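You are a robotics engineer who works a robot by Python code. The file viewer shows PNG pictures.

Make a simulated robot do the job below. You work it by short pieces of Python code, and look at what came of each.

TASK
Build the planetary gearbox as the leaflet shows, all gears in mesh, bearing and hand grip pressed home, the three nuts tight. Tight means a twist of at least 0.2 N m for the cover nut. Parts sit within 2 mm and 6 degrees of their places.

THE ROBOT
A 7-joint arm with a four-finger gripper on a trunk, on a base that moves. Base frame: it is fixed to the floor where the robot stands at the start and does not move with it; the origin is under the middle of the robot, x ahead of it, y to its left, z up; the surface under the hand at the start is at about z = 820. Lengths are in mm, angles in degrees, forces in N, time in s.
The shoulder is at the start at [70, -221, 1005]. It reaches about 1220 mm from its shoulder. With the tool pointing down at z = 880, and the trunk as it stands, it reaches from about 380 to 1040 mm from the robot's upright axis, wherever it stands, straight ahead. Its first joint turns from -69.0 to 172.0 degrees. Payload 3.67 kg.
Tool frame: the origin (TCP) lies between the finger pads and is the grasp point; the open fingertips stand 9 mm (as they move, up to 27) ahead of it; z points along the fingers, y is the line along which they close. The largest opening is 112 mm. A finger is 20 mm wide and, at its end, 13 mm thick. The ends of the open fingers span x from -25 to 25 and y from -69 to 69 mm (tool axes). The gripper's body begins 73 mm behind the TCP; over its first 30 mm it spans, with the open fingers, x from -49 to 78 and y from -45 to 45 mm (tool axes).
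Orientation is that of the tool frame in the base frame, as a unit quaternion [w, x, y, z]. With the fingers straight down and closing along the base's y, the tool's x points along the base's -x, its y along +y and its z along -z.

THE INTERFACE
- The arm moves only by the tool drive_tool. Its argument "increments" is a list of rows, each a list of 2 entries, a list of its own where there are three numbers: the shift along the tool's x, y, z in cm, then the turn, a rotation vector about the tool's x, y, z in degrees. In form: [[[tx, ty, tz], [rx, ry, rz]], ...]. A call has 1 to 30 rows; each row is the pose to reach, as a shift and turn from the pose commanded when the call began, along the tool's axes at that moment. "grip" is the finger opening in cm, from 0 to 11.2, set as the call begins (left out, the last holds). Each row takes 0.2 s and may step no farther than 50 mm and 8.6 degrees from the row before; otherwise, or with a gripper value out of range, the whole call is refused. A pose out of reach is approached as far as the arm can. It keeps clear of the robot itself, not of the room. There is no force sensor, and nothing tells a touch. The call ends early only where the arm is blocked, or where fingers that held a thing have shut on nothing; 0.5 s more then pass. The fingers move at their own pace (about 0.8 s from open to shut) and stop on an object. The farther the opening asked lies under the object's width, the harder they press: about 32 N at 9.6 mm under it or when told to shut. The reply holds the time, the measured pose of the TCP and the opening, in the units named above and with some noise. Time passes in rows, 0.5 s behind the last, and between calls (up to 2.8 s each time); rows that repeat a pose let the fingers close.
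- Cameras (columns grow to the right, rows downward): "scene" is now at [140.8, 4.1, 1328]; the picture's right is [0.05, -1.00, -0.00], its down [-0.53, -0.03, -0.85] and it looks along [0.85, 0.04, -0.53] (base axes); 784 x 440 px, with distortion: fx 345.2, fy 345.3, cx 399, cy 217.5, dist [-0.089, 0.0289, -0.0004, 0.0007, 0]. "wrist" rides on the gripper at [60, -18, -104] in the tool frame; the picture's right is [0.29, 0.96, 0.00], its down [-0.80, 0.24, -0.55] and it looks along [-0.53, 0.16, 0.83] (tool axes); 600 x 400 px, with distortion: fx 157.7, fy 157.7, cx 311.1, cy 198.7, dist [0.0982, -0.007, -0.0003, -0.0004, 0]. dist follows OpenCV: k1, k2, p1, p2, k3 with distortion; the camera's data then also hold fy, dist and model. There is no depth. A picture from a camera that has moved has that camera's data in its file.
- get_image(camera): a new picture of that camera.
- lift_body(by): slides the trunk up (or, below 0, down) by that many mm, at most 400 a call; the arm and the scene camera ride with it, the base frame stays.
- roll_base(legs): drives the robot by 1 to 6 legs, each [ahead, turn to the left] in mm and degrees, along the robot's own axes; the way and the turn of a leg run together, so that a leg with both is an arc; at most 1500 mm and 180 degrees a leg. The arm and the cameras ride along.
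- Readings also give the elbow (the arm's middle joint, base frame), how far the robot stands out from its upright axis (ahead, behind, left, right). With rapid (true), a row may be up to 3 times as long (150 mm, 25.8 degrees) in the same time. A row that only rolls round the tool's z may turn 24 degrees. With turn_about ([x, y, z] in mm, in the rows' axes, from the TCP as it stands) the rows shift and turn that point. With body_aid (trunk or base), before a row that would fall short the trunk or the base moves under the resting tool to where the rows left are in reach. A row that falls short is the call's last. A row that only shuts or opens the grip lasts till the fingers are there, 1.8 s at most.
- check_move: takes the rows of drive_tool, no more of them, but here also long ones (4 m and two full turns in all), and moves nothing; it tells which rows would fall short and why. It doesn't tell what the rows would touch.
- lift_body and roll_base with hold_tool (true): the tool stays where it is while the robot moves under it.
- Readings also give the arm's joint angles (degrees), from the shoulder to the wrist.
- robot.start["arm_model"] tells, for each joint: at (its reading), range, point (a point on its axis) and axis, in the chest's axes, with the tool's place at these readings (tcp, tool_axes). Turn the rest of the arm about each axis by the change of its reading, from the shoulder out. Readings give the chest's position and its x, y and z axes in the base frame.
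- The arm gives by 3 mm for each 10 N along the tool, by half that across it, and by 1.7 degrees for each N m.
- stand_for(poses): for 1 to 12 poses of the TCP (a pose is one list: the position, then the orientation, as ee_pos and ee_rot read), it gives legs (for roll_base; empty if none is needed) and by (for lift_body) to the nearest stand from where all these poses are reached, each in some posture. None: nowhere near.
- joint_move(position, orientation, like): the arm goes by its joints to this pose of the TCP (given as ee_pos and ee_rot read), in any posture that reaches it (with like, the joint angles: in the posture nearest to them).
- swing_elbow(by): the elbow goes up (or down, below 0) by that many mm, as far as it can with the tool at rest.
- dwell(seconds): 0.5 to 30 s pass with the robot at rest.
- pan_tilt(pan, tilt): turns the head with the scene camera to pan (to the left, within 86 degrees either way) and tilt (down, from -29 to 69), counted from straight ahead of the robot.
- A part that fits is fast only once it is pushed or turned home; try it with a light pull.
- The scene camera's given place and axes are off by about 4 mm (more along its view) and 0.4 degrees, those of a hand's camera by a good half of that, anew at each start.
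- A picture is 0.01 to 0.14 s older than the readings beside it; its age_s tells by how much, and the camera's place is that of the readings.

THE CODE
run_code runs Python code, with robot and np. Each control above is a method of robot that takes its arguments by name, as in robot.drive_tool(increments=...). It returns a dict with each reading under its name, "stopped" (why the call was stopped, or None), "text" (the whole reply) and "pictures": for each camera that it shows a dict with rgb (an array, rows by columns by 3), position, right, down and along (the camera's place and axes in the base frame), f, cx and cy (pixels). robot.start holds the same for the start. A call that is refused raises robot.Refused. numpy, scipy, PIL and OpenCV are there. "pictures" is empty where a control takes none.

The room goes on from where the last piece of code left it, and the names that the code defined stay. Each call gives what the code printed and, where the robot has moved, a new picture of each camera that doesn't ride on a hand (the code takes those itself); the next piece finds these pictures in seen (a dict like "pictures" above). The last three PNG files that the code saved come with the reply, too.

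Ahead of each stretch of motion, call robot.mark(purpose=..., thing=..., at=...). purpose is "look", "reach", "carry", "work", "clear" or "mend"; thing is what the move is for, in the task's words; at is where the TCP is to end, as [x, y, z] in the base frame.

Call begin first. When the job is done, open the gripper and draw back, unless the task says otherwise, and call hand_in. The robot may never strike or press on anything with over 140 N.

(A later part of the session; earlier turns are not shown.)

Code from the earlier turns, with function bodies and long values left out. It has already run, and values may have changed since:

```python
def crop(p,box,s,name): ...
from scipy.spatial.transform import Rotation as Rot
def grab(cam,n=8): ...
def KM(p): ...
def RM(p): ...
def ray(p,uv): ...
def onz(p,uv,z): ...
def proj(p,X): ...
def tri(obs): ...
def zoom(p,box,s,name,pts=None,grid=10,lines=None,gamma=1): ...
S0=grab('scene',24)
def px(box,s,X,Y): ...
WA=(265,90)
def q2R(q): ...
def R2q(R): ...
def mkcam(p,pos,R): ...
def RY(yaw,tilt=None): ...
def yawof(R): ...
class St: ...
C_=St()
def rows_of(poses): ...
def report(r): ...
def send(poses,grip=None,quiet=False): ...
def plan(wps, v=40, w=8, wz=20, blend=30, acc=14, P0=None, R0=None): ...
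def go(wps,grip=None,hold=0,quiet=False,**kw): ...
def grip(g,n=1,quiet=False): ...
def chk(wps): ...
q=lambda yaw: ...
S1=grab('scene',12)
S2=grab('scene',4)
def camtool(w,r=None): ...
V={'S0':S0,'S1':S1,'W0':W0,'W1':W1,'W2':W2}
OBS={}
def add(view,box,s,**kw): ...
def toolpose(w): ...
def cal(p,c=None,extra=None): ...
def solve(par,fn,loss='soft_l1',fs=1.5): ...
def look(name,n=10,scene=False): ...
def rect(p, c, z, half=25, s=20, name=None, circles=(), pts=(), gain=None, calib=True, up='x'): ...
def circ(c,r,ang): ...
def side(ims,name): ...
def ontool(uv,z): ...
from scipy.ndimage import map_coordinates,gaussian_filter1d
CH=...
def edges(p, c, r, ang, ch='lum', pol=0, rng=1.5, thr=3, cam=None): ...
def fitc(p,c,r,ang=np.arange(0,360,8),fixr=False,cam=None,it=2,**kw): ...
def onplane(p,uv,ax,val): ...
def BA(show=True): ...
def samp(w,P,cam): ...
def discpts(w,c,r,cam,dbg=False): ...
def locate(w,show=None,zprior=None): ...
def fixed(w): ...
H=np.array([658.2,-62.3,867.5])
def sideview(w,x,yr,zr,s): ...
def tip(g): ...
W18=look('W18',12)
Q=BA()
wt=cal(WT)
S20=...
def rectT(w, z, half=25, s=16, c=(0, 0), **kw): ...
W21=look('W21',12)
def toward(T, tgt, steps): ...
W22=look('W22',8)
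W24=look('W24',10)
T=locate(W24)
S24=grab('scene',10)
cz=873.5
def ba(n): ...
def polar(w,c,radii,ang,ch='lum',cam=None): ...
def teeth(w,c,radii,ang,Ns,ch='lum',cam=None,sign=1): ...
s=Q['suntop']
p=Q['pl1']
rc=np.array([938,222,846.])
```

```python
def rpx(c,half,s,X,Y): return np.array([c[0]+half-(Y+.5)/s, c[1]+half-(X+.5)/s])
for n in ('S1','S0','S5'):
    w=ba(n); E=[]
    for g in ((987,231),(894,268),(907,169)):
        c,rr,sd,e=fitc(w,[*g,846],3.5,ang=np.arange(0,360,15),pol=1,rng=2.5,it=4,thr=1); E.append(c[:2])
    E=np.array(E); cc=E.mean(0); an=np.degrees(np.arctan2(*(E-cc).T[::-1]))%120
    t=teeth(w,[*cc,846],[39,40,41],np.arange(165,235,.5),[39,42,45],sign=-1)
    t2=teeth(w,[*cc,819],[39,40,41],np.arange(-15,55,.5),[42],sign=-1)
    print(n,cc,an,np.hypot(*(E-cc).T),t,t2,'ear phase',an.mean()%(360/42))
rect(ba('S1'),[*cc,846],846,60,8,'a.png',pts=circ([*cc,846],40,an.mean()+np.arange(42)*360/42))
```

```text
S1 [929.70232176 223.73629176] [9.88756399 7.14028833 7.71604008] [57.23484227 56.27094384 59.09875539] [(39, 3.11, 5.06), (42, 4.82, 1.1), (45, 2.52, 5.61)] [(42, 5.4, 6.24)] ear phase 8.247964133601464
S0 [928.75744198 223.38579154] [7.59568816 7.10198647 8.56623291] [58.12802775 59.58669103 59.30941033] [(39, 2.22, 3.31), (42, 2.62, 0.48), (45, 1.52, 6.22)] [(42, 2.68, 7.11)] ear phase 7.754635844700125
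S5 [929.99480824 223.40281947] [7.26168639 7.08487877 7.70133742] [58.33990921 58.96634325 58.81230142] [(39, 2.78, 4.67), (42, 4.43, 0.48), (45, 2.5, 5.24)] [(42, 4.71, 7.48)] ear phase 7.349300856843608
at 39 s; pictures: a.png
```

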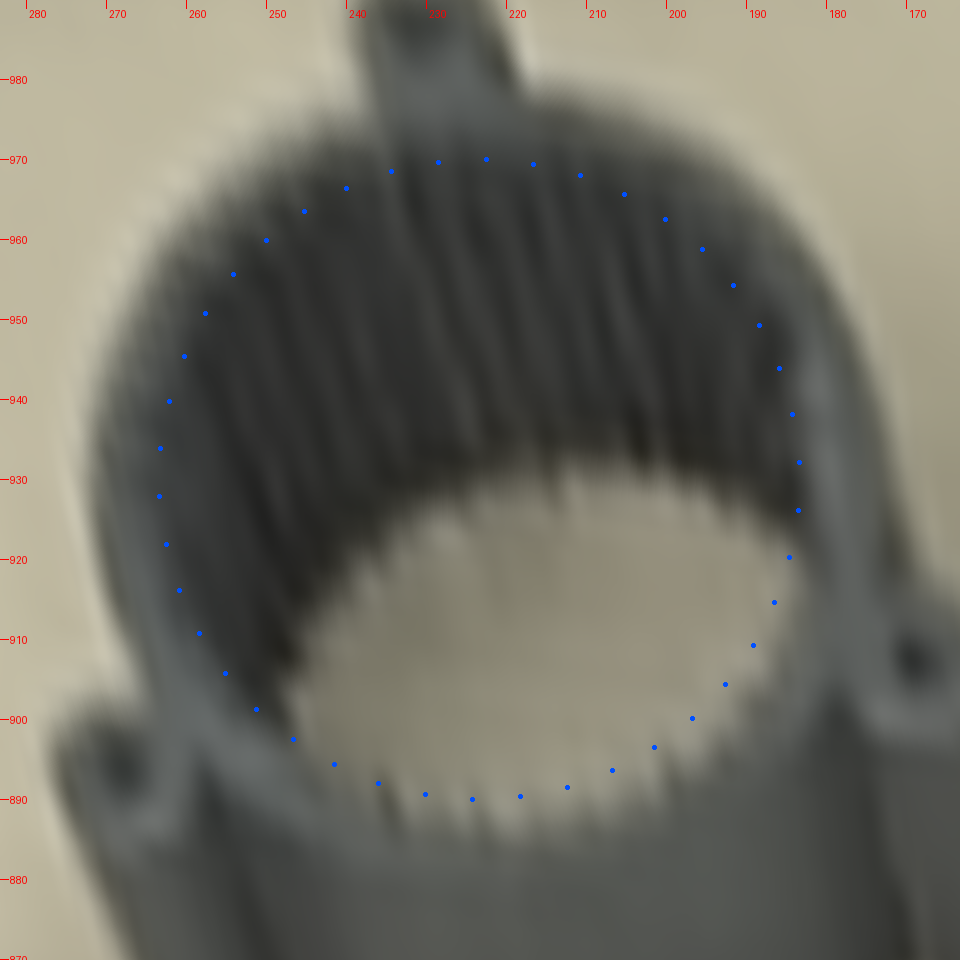

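```python
def dirv(a): return np.array([np.cos(np.radians(a)),np.sin(np.radians(a)),0])
OFF=np.array([-1.0,0,-0.8])
s=Q['suntop']; G=s+17*dirv(19); G[2]=915
r=go([(C_.P+[0,-.4,34],None)],acc=12,quiet=True)
W25=look('W25',8); T=locate(W25)
for z in (874,876): print(fitc(fixed(W25),[H[0],H[1],z],3.6,ang=np.arange(0,360,15),pol=1,rng=2,it=4)[:3])
robot.mark(purpose='reach',thing='sun gear',at=[float(G[0]),float(G[1]),879])
r=go([((661,-65,972),5),((G[0]-10,G[1]+15,962),18),(G-OFF,19)],grip=28,blend=30)
W26=look('W26',12)
cz=876
rect(fixed(W25),H,cz,42,9,'a.png',circles=[(H[0],H[1],cz,34),(H[0],H[1],cz,3.7)]+[(*p,4) for p in circ((H[0],H[1],cz+15.3),27,[34.5,154.5,274.5])])
rect(W26,s+[6,0,0],846,28,16,'b.png',circles=[(s[0],s[1],846,14),(*s,5),(s[0],s[1],846,5)],pts=circ((s[0],s[1],846),14,3.9+30*np.arange(12)))
zoom(W26,(0,0,600,400),2,'c.png',grid=50)
```

```text
W25 tool by cam [659.08 -63.51 930.18] d [-1.26  0.38  1.68] drot [0.1  0.06 0.05]
disc [657.76 -62.57 867.5 ] r 69.46 sd 0.14 n 104 -> tool [659.9  -63.08 929.08] minus cmd [-0.44  0.81  0.58]
(array([659.07633714, -62.37330536, 874.        ]), np.float64(3.596883102729), 0.24366250078927373)
(array([658.36994955, -62.68115083, 876.        ]), np.float64(3.5526627361666367), 0.23679785616019777)
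t 43.1 cmd [ 827.82 -337.16  915.8 ] yaw 19.0 | meas [ 826.4 -337.8  915.5] d [-1.4 -0.6 -0.3] drot [ 0.32  0.17 -0.11] gap 28.2 j [151.4, 13.0, -1.9, 103.1, -13.7, -48.3, -17.7] 
W26 tool by cam [ 826.74 -338.58  914.72] d [-1.08 -1.42 -1.08] drot [ 0.22  0.14 -0.04]
at 43 s; pictures: scene, a.png, b.png, c.png
```

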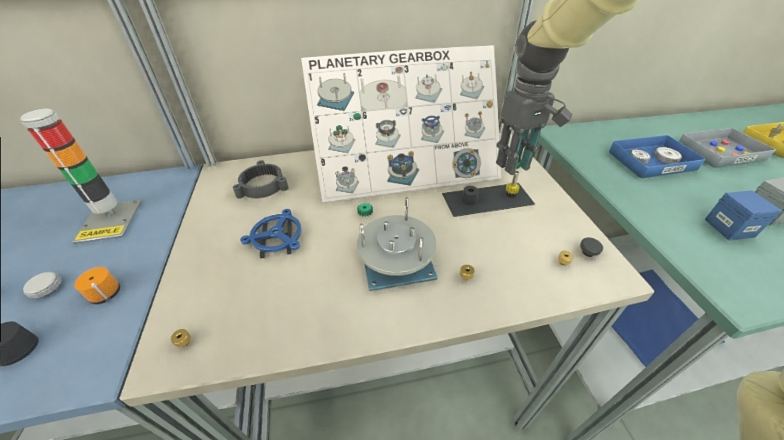

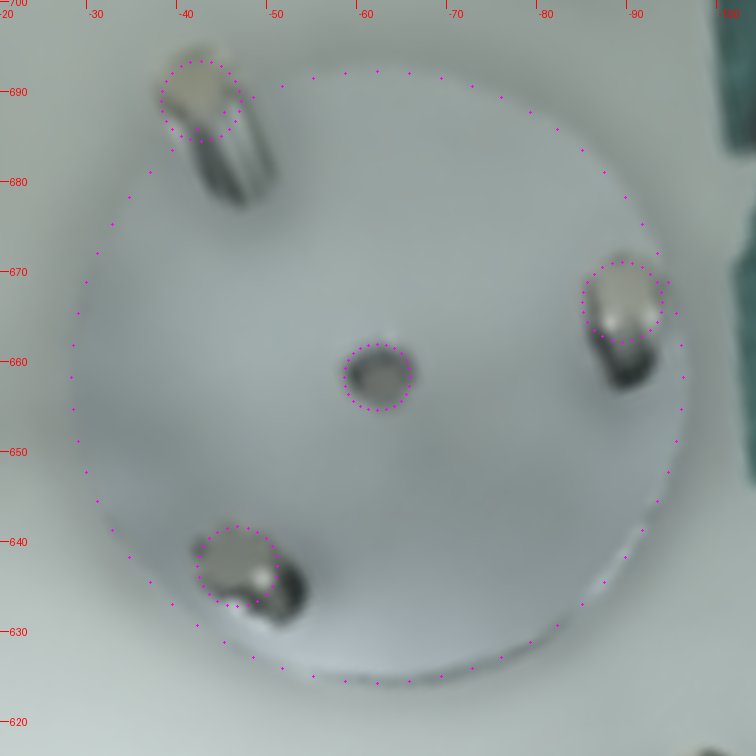

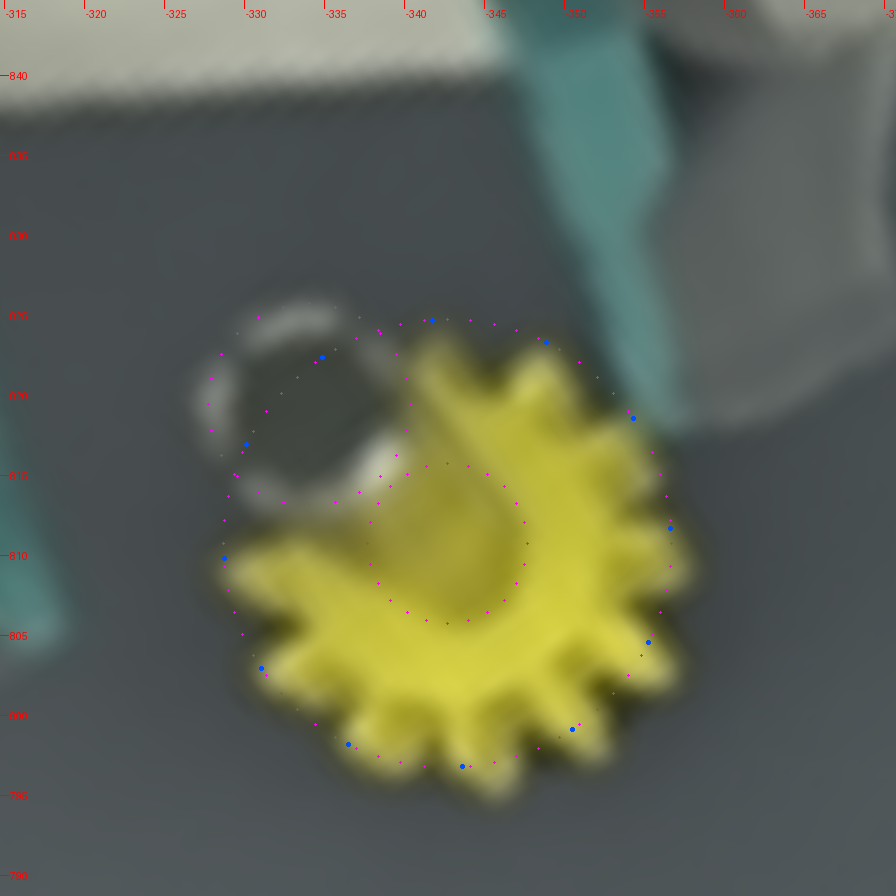

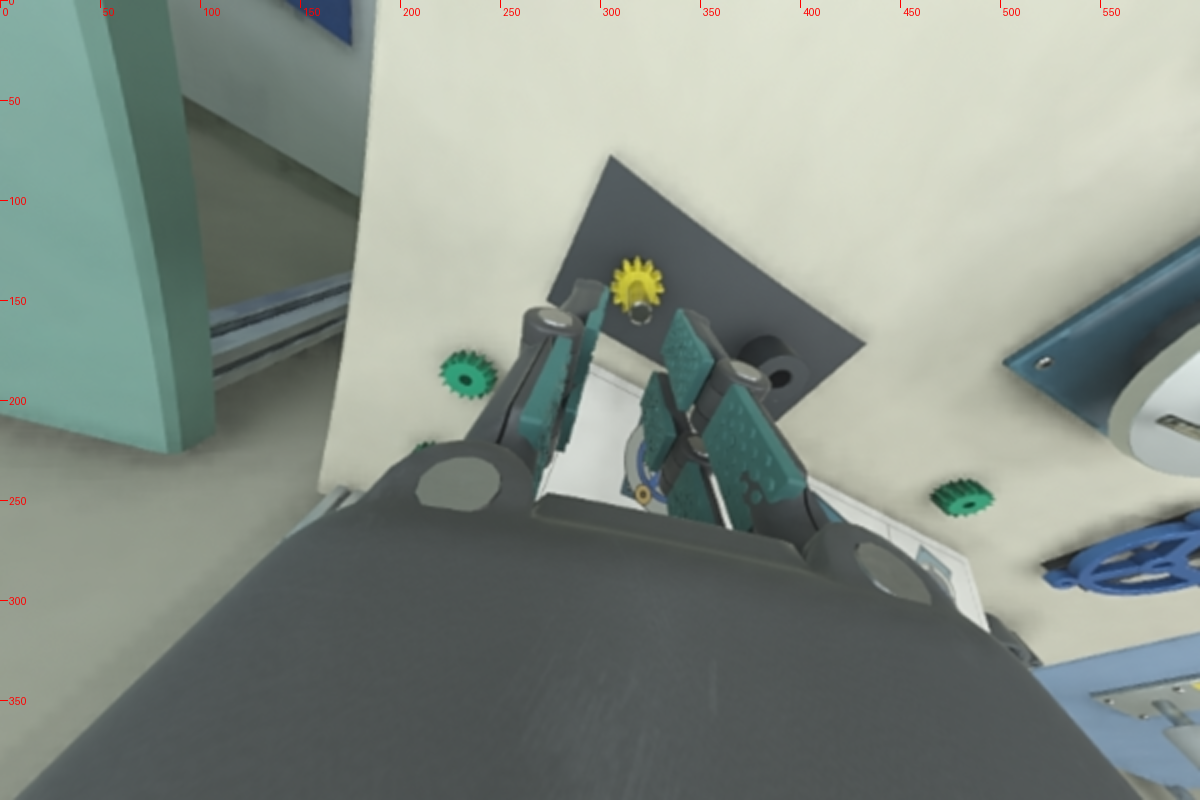

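```python
P0=C_.P.copy()
r=go([(P0+[-.25,1.5,-15],19),(P0+[-.25,1.5,-35.7],19)],acc=10)
W27=look('W27',8)
r=grip(3,2)
W28=look('W28',8)
def sunview(w,x,y=0,zt=-2.4,z=None,s=14,half=20):
    zg=zt+35.6
    return rectT(w,zg if z is None else z,half,s,c=(12,0),circles=[(x,y,zt,5),(x,y,zg,5),(x,y,zg,14),(x,y,zg+15,14)],gain=(20,200))
side([sunview(W27,17),sunview(W28,17)],'a.png')
```

```text
t 44.2 cmd [ 827.57 -335.66  880.1 ] yaw 19.0 | meas [ 826.4 -334.9  880.5] d [-1.2  0.8  0.4] drot [ 0.32  0.17 -0.11] gap 28.2 j [148.8, 12.9, -2.0, 104.1, -13.9, -44.7, -17.4] 
W27 tool by cam [ 826.09 -336.17  880.19] d [-1.48 -0.5   0.09] drot [ 0.26  0.19 -0.1 ]
t 44.9 cmd [ 827.57 -335.66  880.1 ] yaw 19.0 | meas [ 826.1 -335.5  881.2] d [-1.5  0.2  1.1] drot [ 0.32  0.17 -0.11] gap 10.3 j [148.9, 12.9, -2.0, 104.1, -13.9, -44.8, -17.4] 
W28 tool by cam [ 826.31 -334.89  880.94] d [-1.25  0.77  0.84] drot [0.24 0.14 0.02]
at 45 s; pictures: scene, a.png
```

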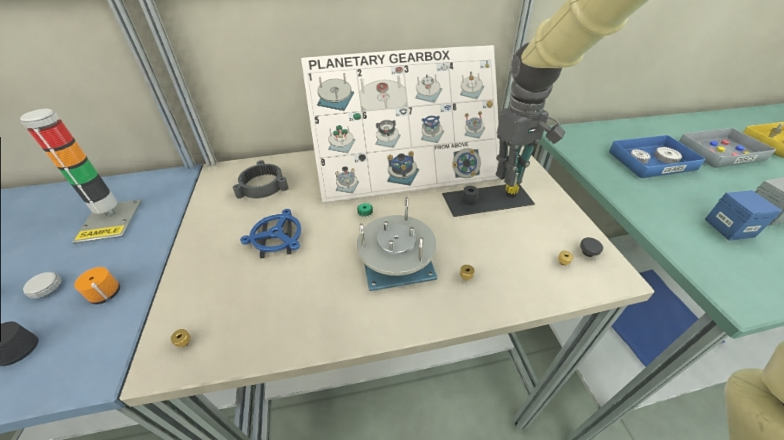

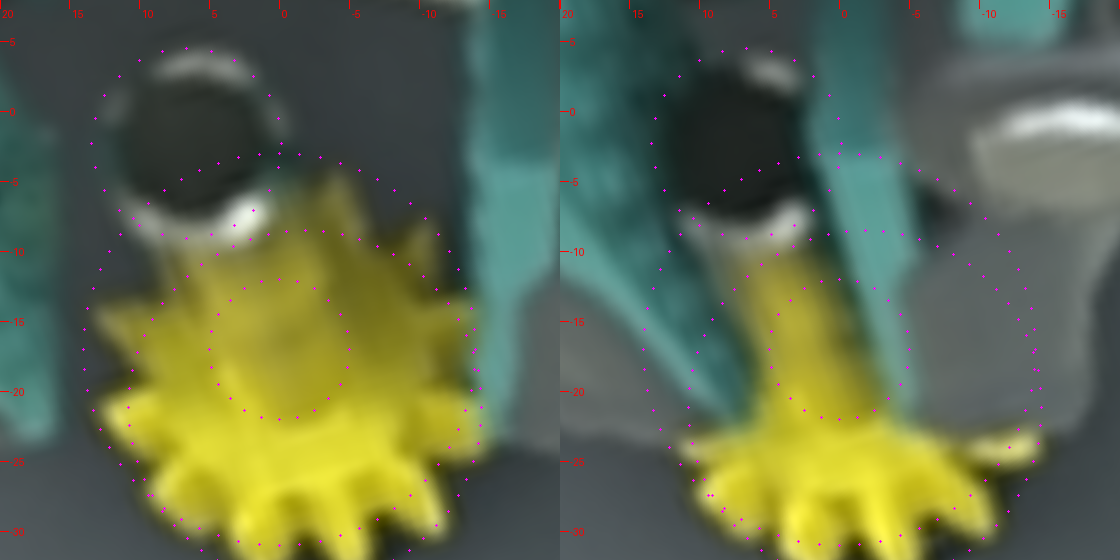

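```python
OFF=np.array([-1.8,0.8,-0.3])
G=H+17*dirv(4.6); G[2]=939
robot.mark(purpose='carry',thing='sun gear',at=[float(G[0]),float(G[1]),925.5])
P0=C_.P.copy()
po=[(P0+[0,0,4],C_.R),(P0+[0,0,14],C_.R)]
po+=plan([(P0+[0,0,70],19),((G[0]+30,G[1]-60,978),7),((G[0]-OFF[0],G[1]-OFF[1],972),4.6),(G-OFF,4.6)],blend=30,P0=po[-1][0],acc=16)
r=send(po)
W29=look('W29',12); T=locate(W29,'a.png')
S29=grab('scene',16); V['S29']=S29
def sunview(w,x,y=0,zt=-1.2,s=13,half=22,extra=()):
    zg=zt+35.6
    return rectT(w,zg,half,s,c=(15,0),circles=[(x,y,zt,5),(x,y,zg,14),(x,y,zg+15,14)]+list(extra),gain=(20,200))
side([sunview(W28,17),sunview(W29,17)],'b.png')
zoom(S29,(365,195,435,260),14,'c.png')
```

```text
t 48.3 cmd [676.95 -61.74 939.3 ] yaw 4.6 | meas [675.6 -60.8 939.7] d [-1.3  0.9  0.4] drot [-0.12  0.11  0.1 ] gap 10.3 j [165.3, -7.7, 15.1, 121.7, 5.0, -42.4, 8.3] 
W29 tool by cam [674.66 -62.51 939.87] d [-2.29 -0.77  0.57] drot [-0.15  0.17  0.01]
disc [658.16 -63.89 867.5 ] r 69.29 sd 0.27 n 111 -> tool [674.86 -60.83 939.14] minus cmd [-2.08  0.9  -0.16]
at 48 s; pictures: scene, a.png, b.png, c.png
```

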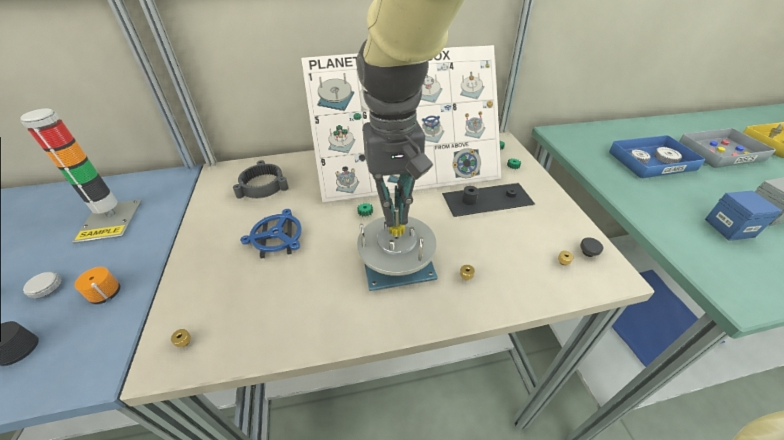

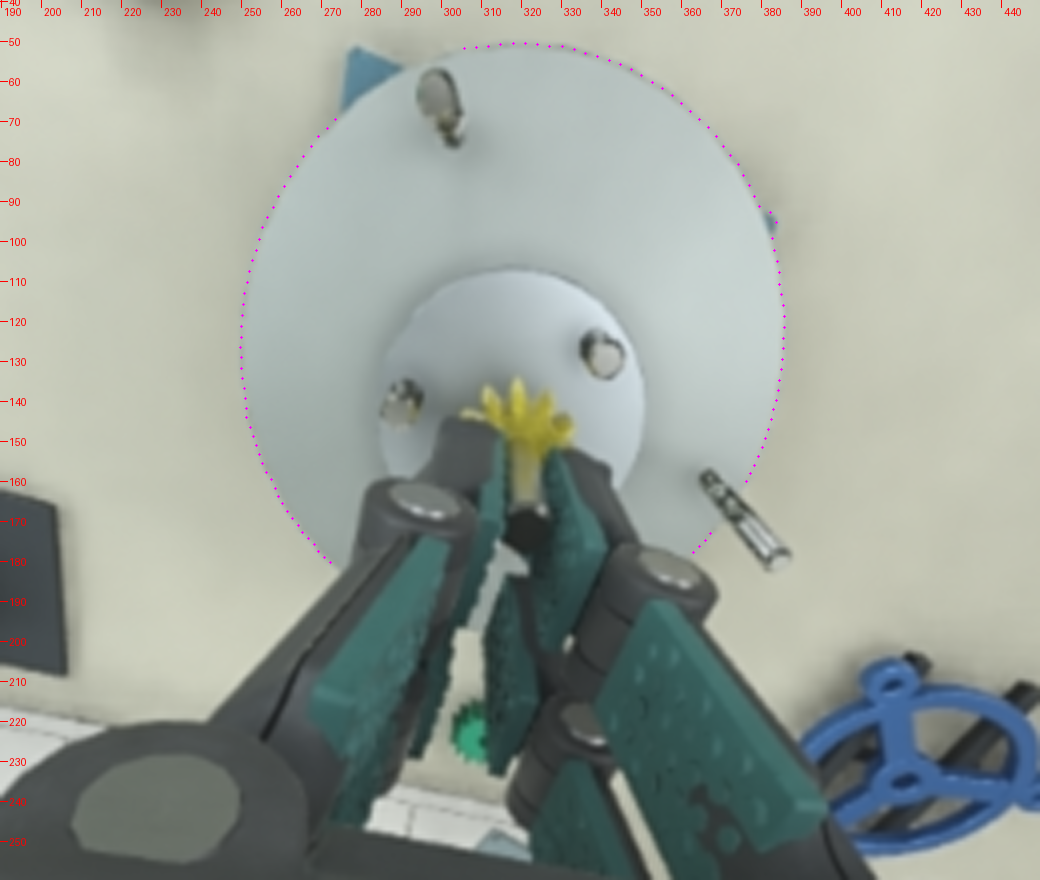

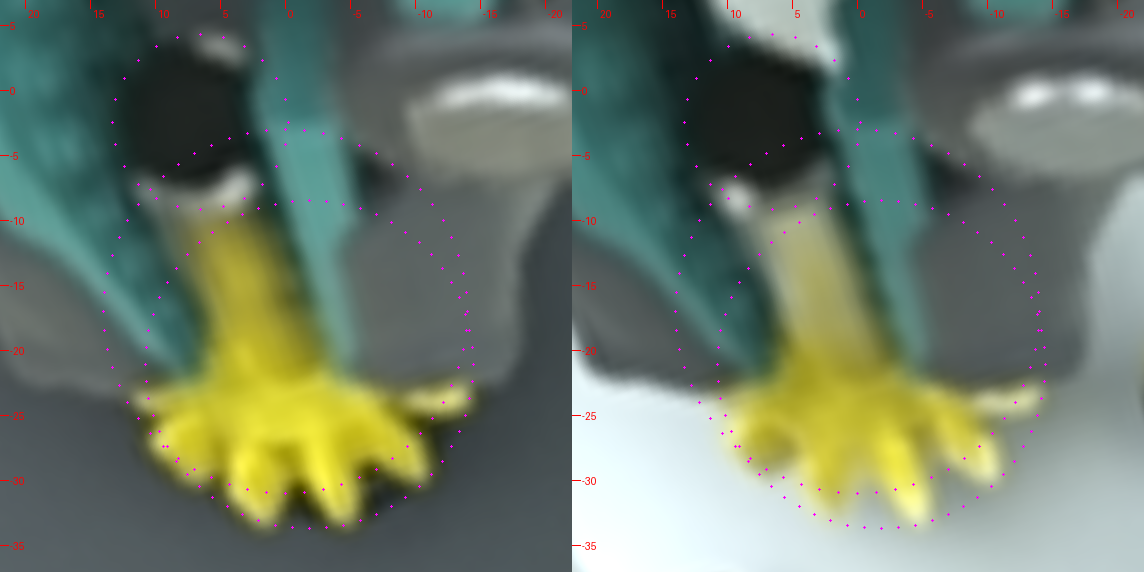

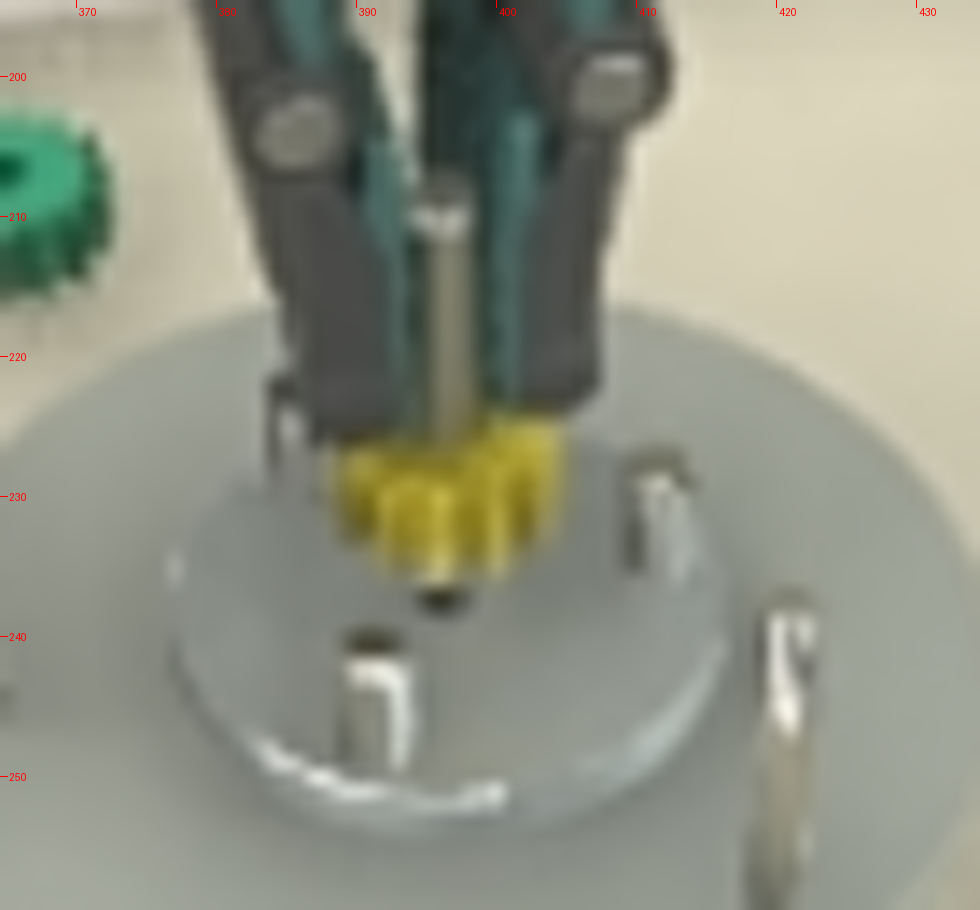

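```python
r=send(toward(T,(675.05,-60.95),[(1,936),(1,933),(1,930.5),(1,928),(1,925.5)]))
W30=look('W30',10); T=locate(W30)
S30=grab('scene',10); V['S30']=S30
side([sunview(W29,17),sunview(W30,17)],'b.png')
zoom(S30,(365,195,435,260),12,'c.png')
```

```text
t 49.6 cmd [677.13 -61.85 925.66] yaw 4.6 | meas [675.2 -62.  926.3] d [-1.9 -0.1  0.6] drot [-0.    0.11  0.1 ] gap 10.3 j [164.2, -8.0, 15.1, 122.1, 5.1, -40.8, 8.2] 
W30 tool by cam [675.14 -61.78 925.67] d [-1.99  0.07  0.01] drot [-0.03  0.12  0.02]
disc [657.42 -63.25 867.5 ] r 68.81 sd 0.21 n 114 -> tool [675.81 -60.9  926.12] minus cmd [-1.32  0.96  0.46]
at 50 s; pictures: scene, b.png, c.png
```

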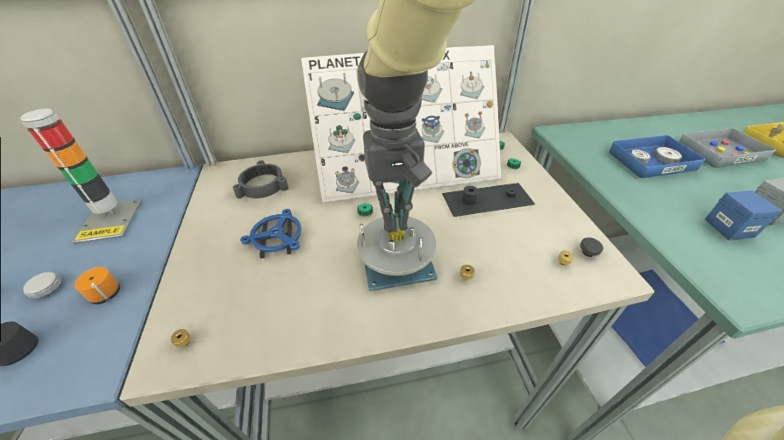

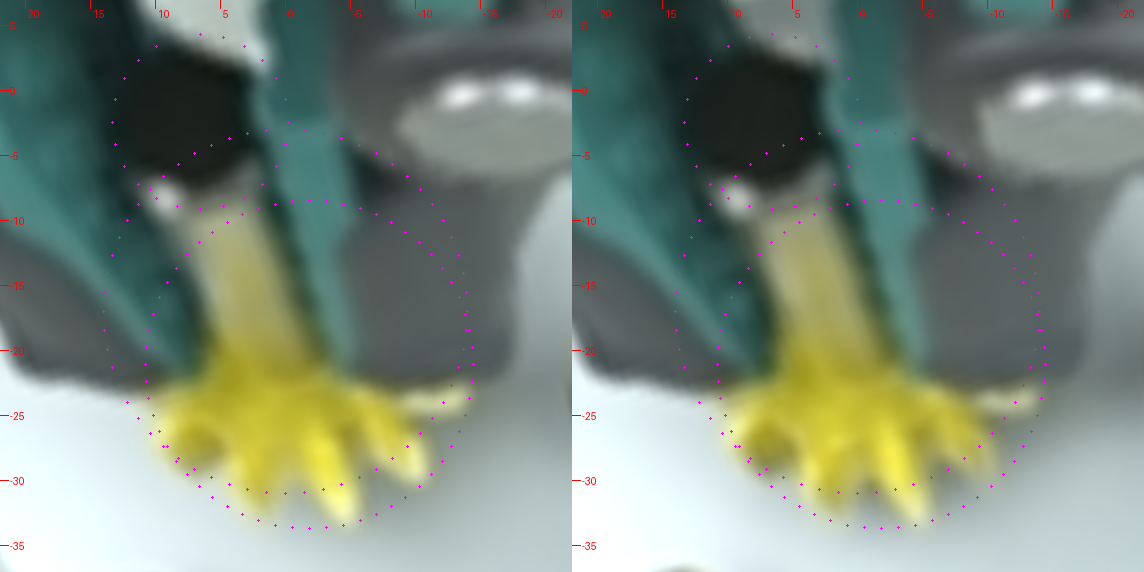

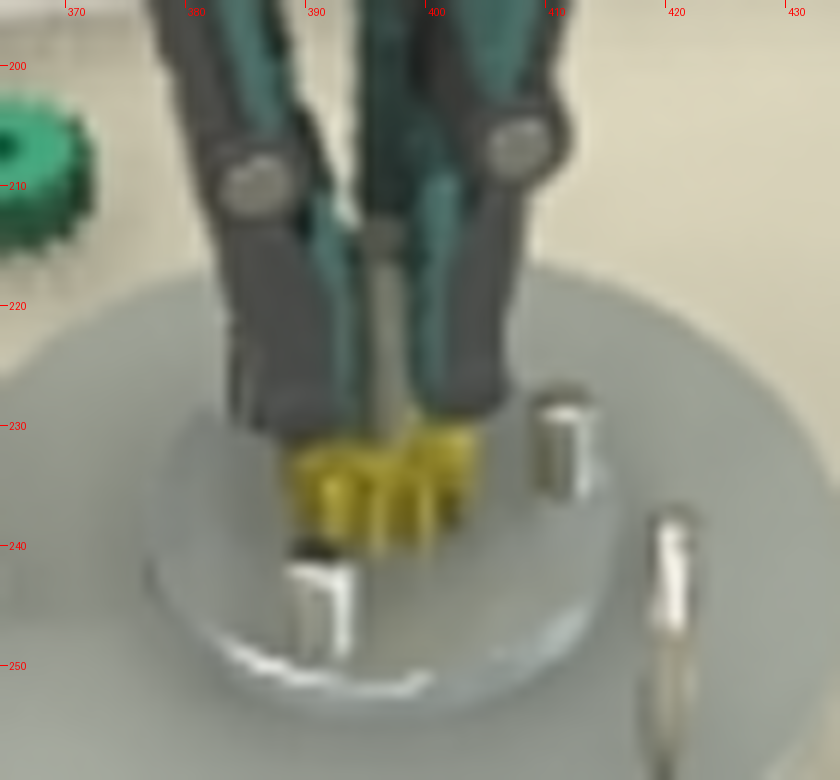

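```python
r=send([(C_.P+[-.3,0,-1.3],C_.R)])
W31=look('W31',6); T=locate(W31)
robot.mark(purpose='clear',thing='sun gear',at=[675,-61,965])
r=grip(25)
W32=look('W32',8); T=locate(W32)
r=go([(C_.P+[0,0,42],None)],acc=12)
W33=look('W33',12); T=locate(W33)
S33=grab('scene',12); V['S33']=S33
def gearview(w,name=None,z=891,half=45,s=11,sunph=19.5,pinph=34.5,**kw):
    return rect(fixed(w),H,z,half,s,name,circles=[(H[0],H[1],926.6,5)]+[(*p,4) for p in circ((H[0],H[1],891.5),27,pinph+np.array([0,120,240]))],pts=circ((H[0],H[1],890),14,sunph+30*np.arange(12)),**kw)
side([gearview(W32,s=8,half=40),gearview(W33,s=8,half=40)],'a.png')
zoom(S33,(365,195,435,260),12,'b.png')
zoom(W26,(130,150,330,300),6,'c.png')
```

```text
t 50.1 cmd [676.83 -61.85 924.36] yaw 4.6 | meas [675.5 -61.3 924.6] d [-1.3  0.6  0.2] drot [-0.    0.11  0.1 ] gap 10.3 j [164.1, -7.9, 15.0, 122.1, 5.1, -40.6, 8.2] 
W31 tool by cam [676.23 -62.19 924.87] d [-0.6  -0.33  0.51] drot [-0.09  0.29  0.02]
disc [658.35 -63.43 867.5 ] r 69.14 sd 0.21 n 113 -> tool [676.16 -61.01 924.55] minus cmd [-0.67  0.84  0.19]
t 51.0 cmd [676.83 -61.85 924.36] yaw 4.6 | meas [675.9 -61.3 926.2] d [-0.9  0.6  1.8] drot [-0.    0.11  0.1 ] gap 24.6 j [164.0, -8.0, 15.1, 122.2, 5.1, -40.6, 8.2] 
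W32 tool by cam [675.15 -61.39 925.07] d [-1.68  0.46  0.71] drot [-0.07  0.1   0.07]
disc [658.16 -63.24 867.5 ] r 69.31 sd 0.21 n 112 -> tool [675.37 -60.36 924.36] minus cmd [-1.46  1.5   0.  ]
t 52.1 cmd [676.83 -61.85 966.36] yaw 4.6 | meas [675.5 -62.7 967. ] d [-1.3 -0.8  0.6] drot [-0.    0.11  0.1 ] gap 24.6 j [167.4, -7.1, 15.1, 120.4, 4.8, -45.7, 8.4] 
W33 tool by cam [674.14 -61.42 967.38] d [-2.69  0.43  1.02] drot [0.06 0.04 0.12]
disc [656.61 -62.18 867.5 ] r 69.08 sd 0.18 n 111 -> tool [675.79 -61.52 967.13] minus cmd [-1.05  0.34  0.78]
at 52 s; pictures: scene, a.png, b.png, c.png
```

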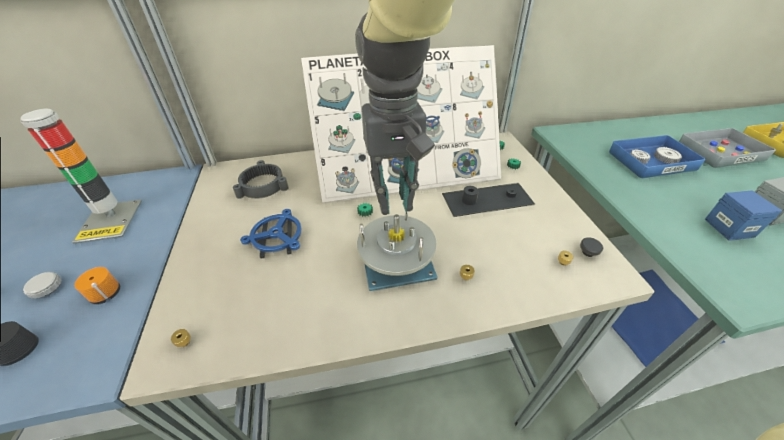

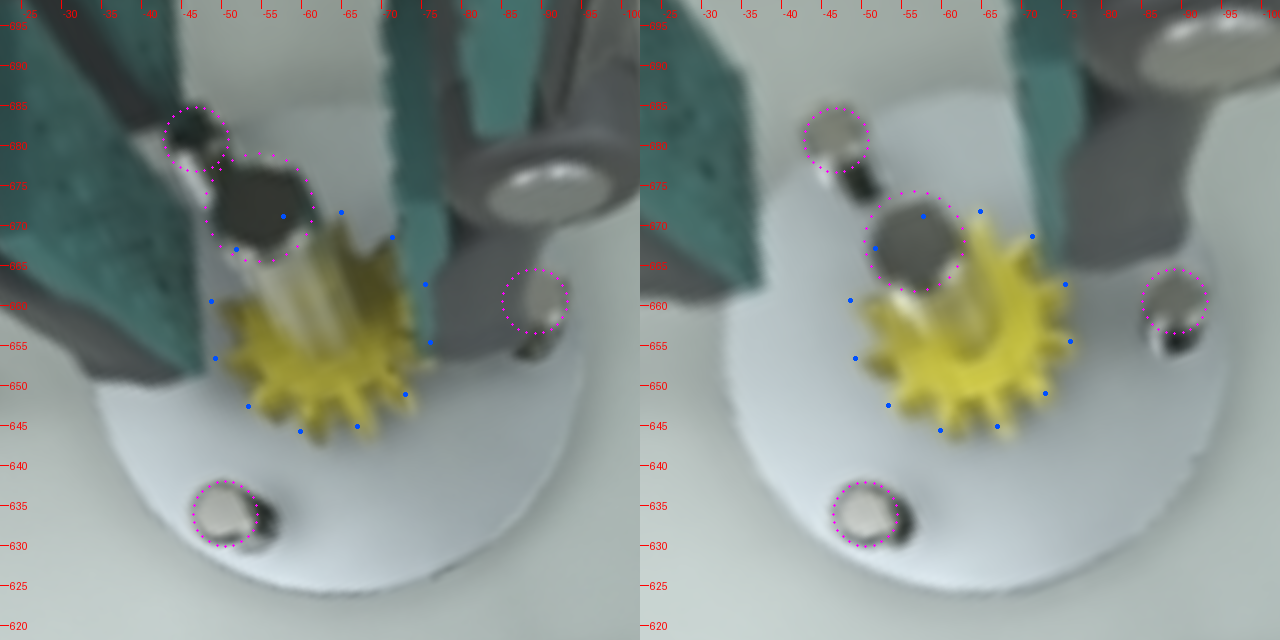

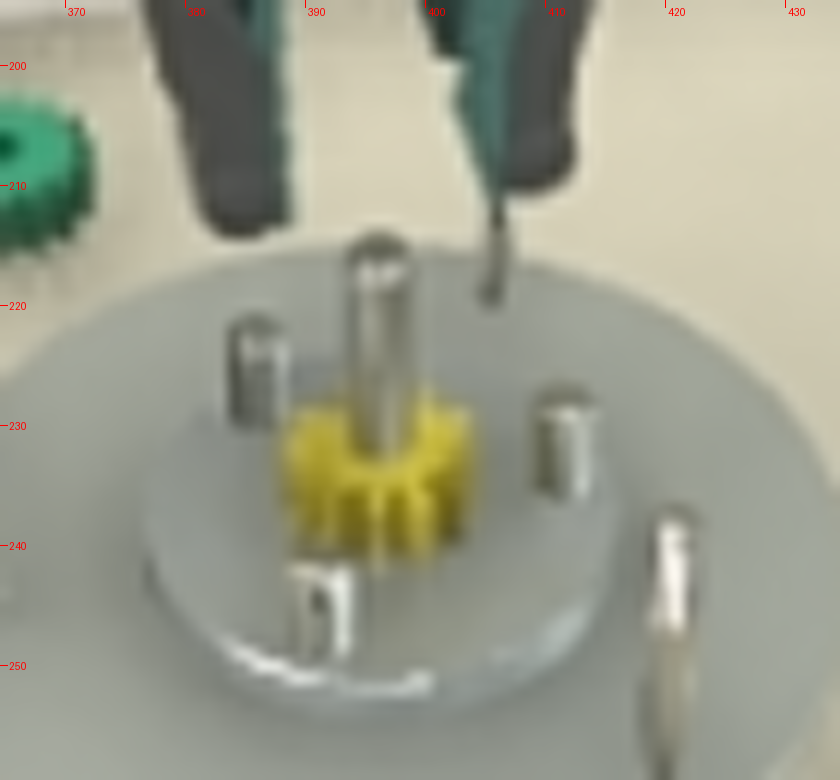

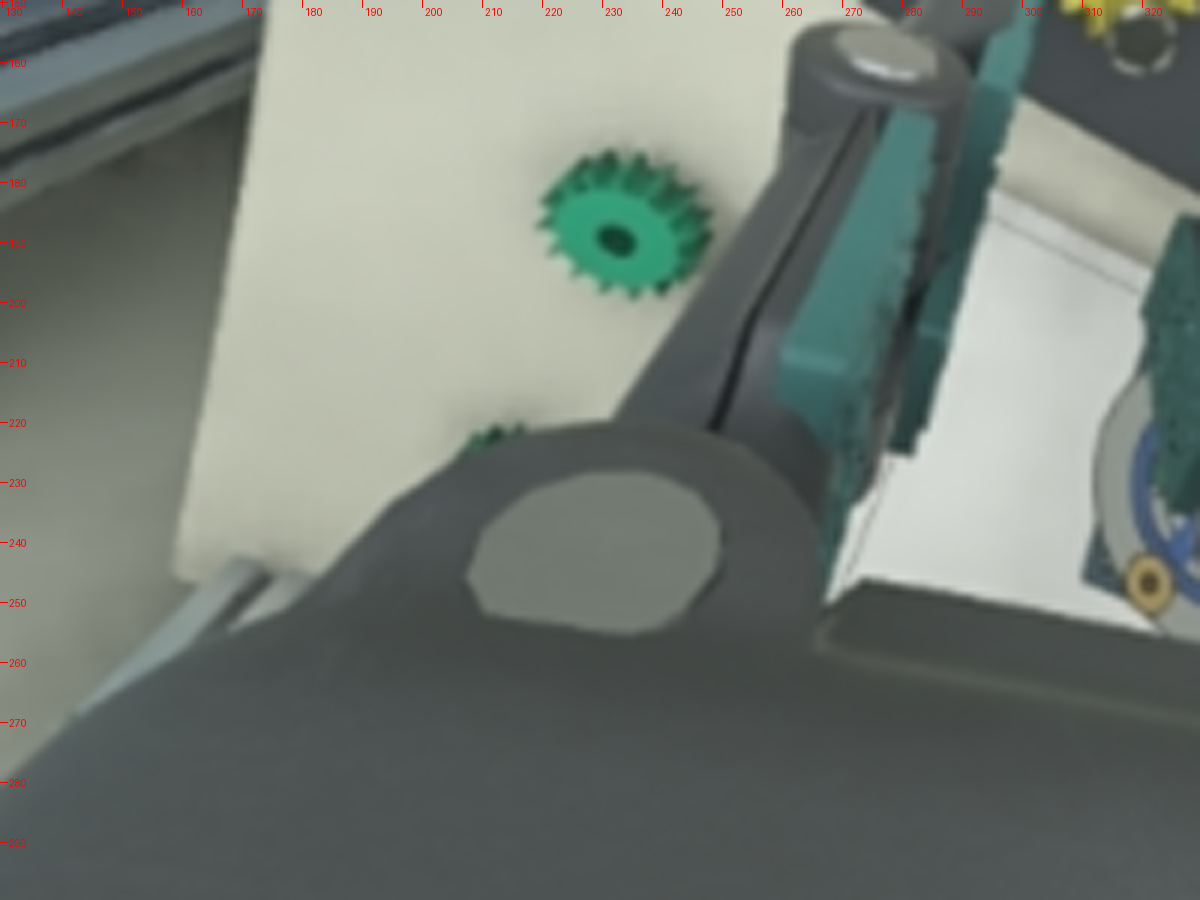

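```python
side([zoom(S0,(375,108,405,138),12,None),zoom(S0,(537,108,567,138),12,None),zoom(S0,(375,225,405,255),12,None)],'a.png')
side([zoom(S1,(290,45,320,75),12,None),zoom(S1,(478,33,508,63),12,None),zoom(S1,(308,187,338,217),12,None)],'b.png')
side([zoom(S2,(470,0,590,190),5,None),zoom(S20,(435,0,555,190),5,None)],'c.png')
```

```text
at 52 s; pictures: a.png, b.png, c.png
```

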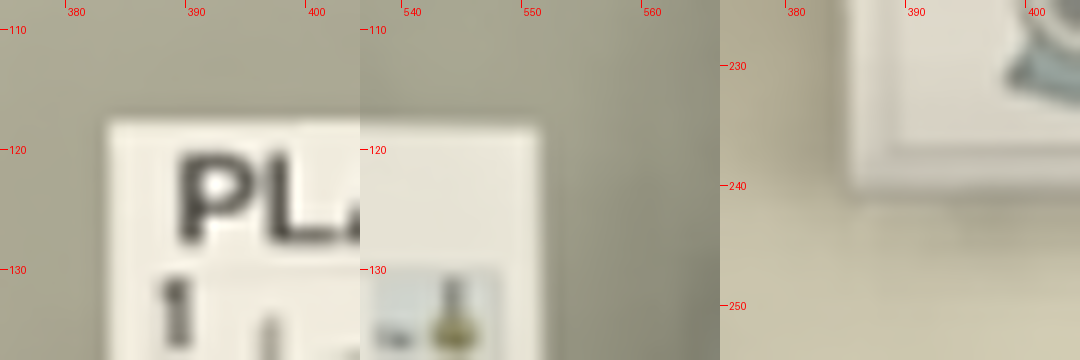

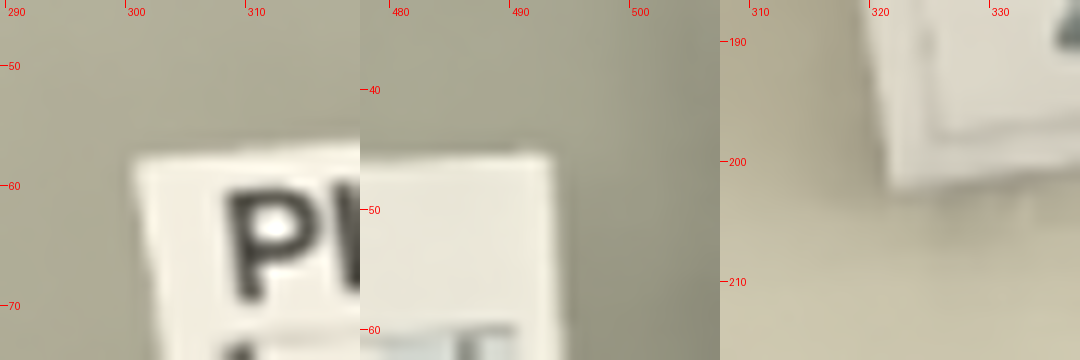

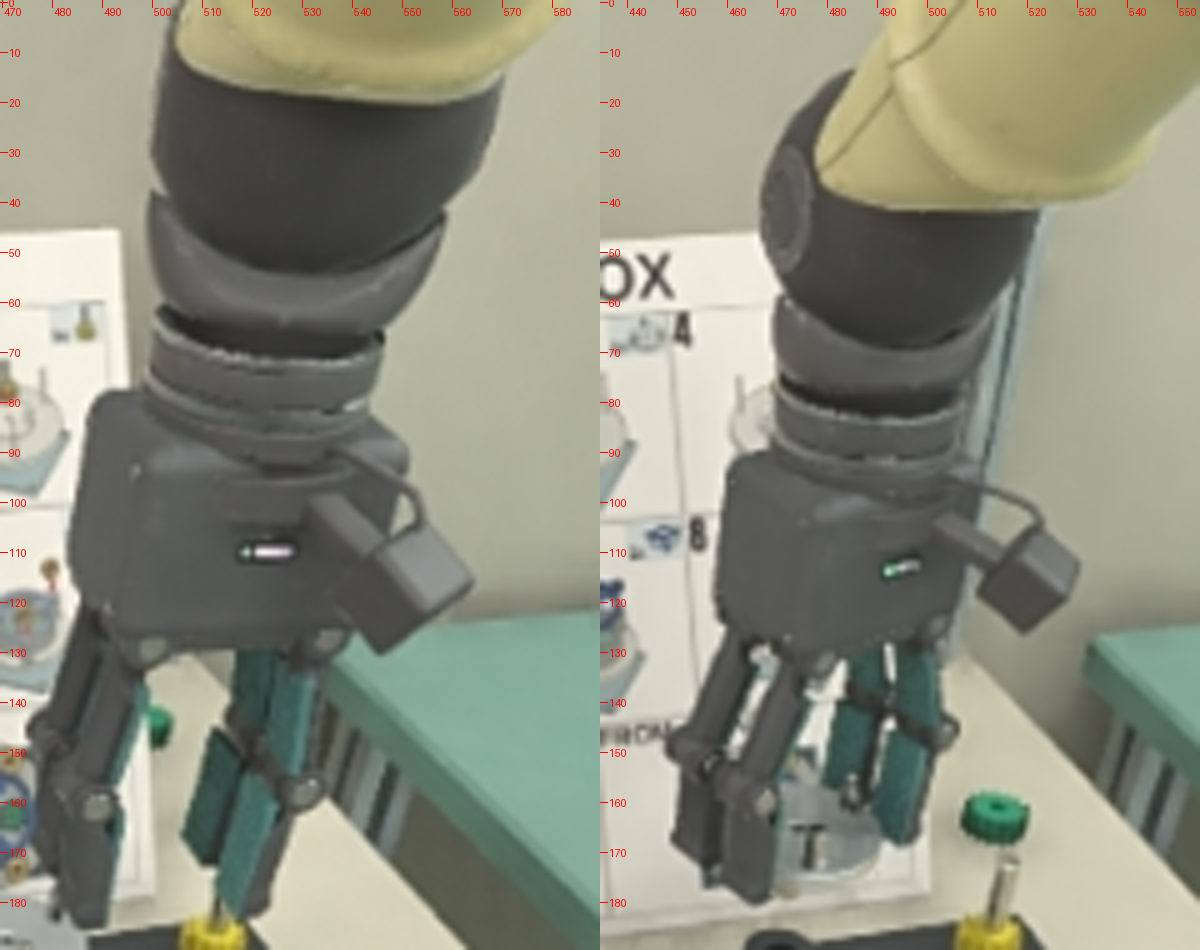

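```python
LO={('tl','S0'):(383.4,117.4),('tr','S0'):(551.7,118.1),('bl','S0'):(385.3,240.3),('tl','S1'):(300.6,57.5),('tr','S1'):(493.5,45.3),('bl','S1'):(321.8,202.3)}
for v in ('S0','S1','W0','W1'): LO[('br',v)]=OBS[('leaf_br',v)]
EDG=[('W18',px((85,50),7,250,1187)),('W18',px((85,50),7,755,730)),('W18',(0,324)),('W1',(297,249)),('W0',px(WA,8,230,1195))]
def leaf(q):
    u=dirv(q['a']+90); n=dirv(q['a'])*np.sin(np.radians(q['t']))+np.array([0,0,np.cos(np.radians(q['t']))])
    br=q['p']; return {'br':br,'bl':br+u*q['w'],'tr':br+n*q['h'],'tl':br+u*q['w']+n*q['h']},n
def fn(q):
    L,n=leaf(q); res=[proj(cal(ba(v)),L[k])-uv for (k,v),uv in LO.items()]
    for v,uv in EDG:
        cam=cal(ba(v)); m=np.cross(L['br']-cam['position'],n); res.append(ray(cam,uv)[0]@m/np.linalg.norm(m)*200)
    return res
ql,sd,s=solve({'p':Q['leaf_br'].copy(),'a':3.7,'t':30.,'w':420.,'h':300.},fn); print(ql,s.fun.round(1)); LF=leaf(ql)[0]; print(LF)
for uv in [px((130,150),6,*a) for a in [(175,580),(237,560),(270,565),(305,572)]]: print(onz(cal(W26),uv,817.7))
for uv in [(45,216),(60,214),(78,219),(80,226)]: print(onz(cal(W18),uv,817.7))
ims=[]
for k,n in (('pl1','W26'),('pl1','W18'),('pl2','W18'),('pl3','W9'),('pl3','W10'),('pl3','W21'),('pl3','W23'),('pl3','W26')):
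    w=fixed(V[n]) if 'shift' in V[n] else V[n]
    c,rr,sd,e=fitc(w,Q[k],4,ang=np.arange(0,360,15),pol=1,rng=2.5,it=4)
    d=c-cal(w)['position']; a0=np.degrees(np.arctan2(d[1],d[0]))
    print(k,n,c.round(2),round(rr,2),teeth(w,c,[13.5,14.5],np.arange(a0-48,a0+48,1.),[15],'lum',sign=-1))
```

```text
{'p': array([ 873.41360846, -342.25844279,  821.98473414]), 'a': np.float64(4.495903310975587), 't': np.float64(29.560629446992753), 'w': np.float64(422.01275919150277), 'h': np.float64(301.0221134866849)} [ 0.2  0.3  0.1 -0.1 -0.1 -0.  -0.2  0.2  0.2 -0.4  0.1 -0.1  0.2  0.1
 -0.1 -0.1  0.1 -0.1  0.2 -0.1  0.3 -0.1  0.2 -0.4 -0. ]
{'br': array([ 873.41360846, -342.25844279,  821.98473414]), 'bl': array([840.33295027,  78.45575828, 821.98473414]), 'tr': array([1021.46417993, -330.61726134, 1083.82404362]), 'tl': array([ 988.38352174,   90.09693972, 1083.82404362])}
[1117.24027608 -454.20750202  817.7       ]
[1100.11603669 -442.93982438  817.7       ]
[1097.8689602  -435.46981332  817.7       ]
[1096.16976178 -427.21115569  817.7       ]
[1115.90866994 -454.78870531  817.7       ]
[1101.14820184 -442.5133246   817.7       ]
[1099.30221092 -426.10051025  817.7       ]
[1113.80708714 -422.66659922  817.7       ]
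pl1 W26 [ 927.65 -397.18  830.68] 3.92 [(15, 16.58, 7.18)]
pl1 W18 [ 928.09 -397.37  830.68] 3.97 [(15, 22.08, 7.06)]
pl2 W18 [1022.13 -390.46  831.02] 3.95 [(15, 16.64, 16.38)]
pl3 W9 [800.49 -13.67 831.53] 3.5 [(15, 6.58, 10.08)]
pl3 W10 [800.58 -13.25 831.53] 3.53 [(15, 4.12, 10.92)]
pl3 W21 [800.79 -13.47 831.53] 3.38 [(15, 8.94, 8.24)]
pl3 W23 [800.54 -13.58 831.53] 3.51 [(15, 5.7, 10.38)]
pl3 W26 [799.36 -13.73 831.53] 3.6 [(15, 13.21, 8.46)]
at 52 s; pictures: none, as the robot has not moved
```

```python
p=np.array([800.5,-13.5,831.5]); OFF=np.array([-1.0,0.3,0])
G=p-15*dirv(-21); G[2]=873
robot.mark(purpose='reach',thing='planet gear',at=[float(G[0]),float(G[1]),850])
r=go([((G[0]-5,G[1]-2,958),-20),(G-OFF,-21)],grip=44,blend=45)
W34=look('W34',12)
def planetT(w,c,z,name=None,ph=None):
    c,rr,sd,e=fitc(w,[c[0],c[1],z],4.1,ang=np.arange(0,360,12),pol=1,cam=wt,rng=2.5,it=4)
    d=c-wt['position']; a0=np.degrees(np.arctan2(d[1],d[0]))
    t=teeth(w,c+[0,0,.7],[13.8,14.8],np.arange(a0-36,a0+36,1.),[15],'green',cam=wt)[0]
    t2=teeth(w,c+[0,0,12.5],[14,15],np.arange(a0+180-36,a0+180+36,1.),[15],'lum',cam=wt,sign=-1)[0]
    print('planet in tool',c.round(2),'r %.2f'%rr,'teeth',t,t2)
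    ph=t[2] if ph is None else ph
    im=rectT(w,z,24,13,c=c[:2],circles=[(*c,4.1),(*c,16.5)],pts=circ(c+[0,0,1],16.5,ph+24*np.arange(15)),name=name)
    return c,ph,im
c,ph,im=planetT(W34,(-15,0),toolpose(W34)[0][2]-831.5,'a.png')
zoom(W34,(0,0,600,400),2,'b.png',grid=50)
```

```text
t 54.2 cmd [787.5   -8.42 873.  ] yaw -21.0 | meas [785.9  -8.8 871.9] d [-1.6 -0.4 -1.1] drot [-0.13 -0.09 -0.09] gap 43.8 j [150.4, -12.1, 14.6, 106.6, 4.2, -41.8, 36.5] 
W34 tool by cam [785.29 -10.19 872.96] d [-2.21 -1.77 -0.04] drot [-0.07  0.04 -0.06]
planet in tool [-14.43   0.72  41.46] r 4.05 teeth (15, 5.36, 6.16) (15, 8.81, 5.6)
at 54 s; pictures: scene, a.png, b.png
```

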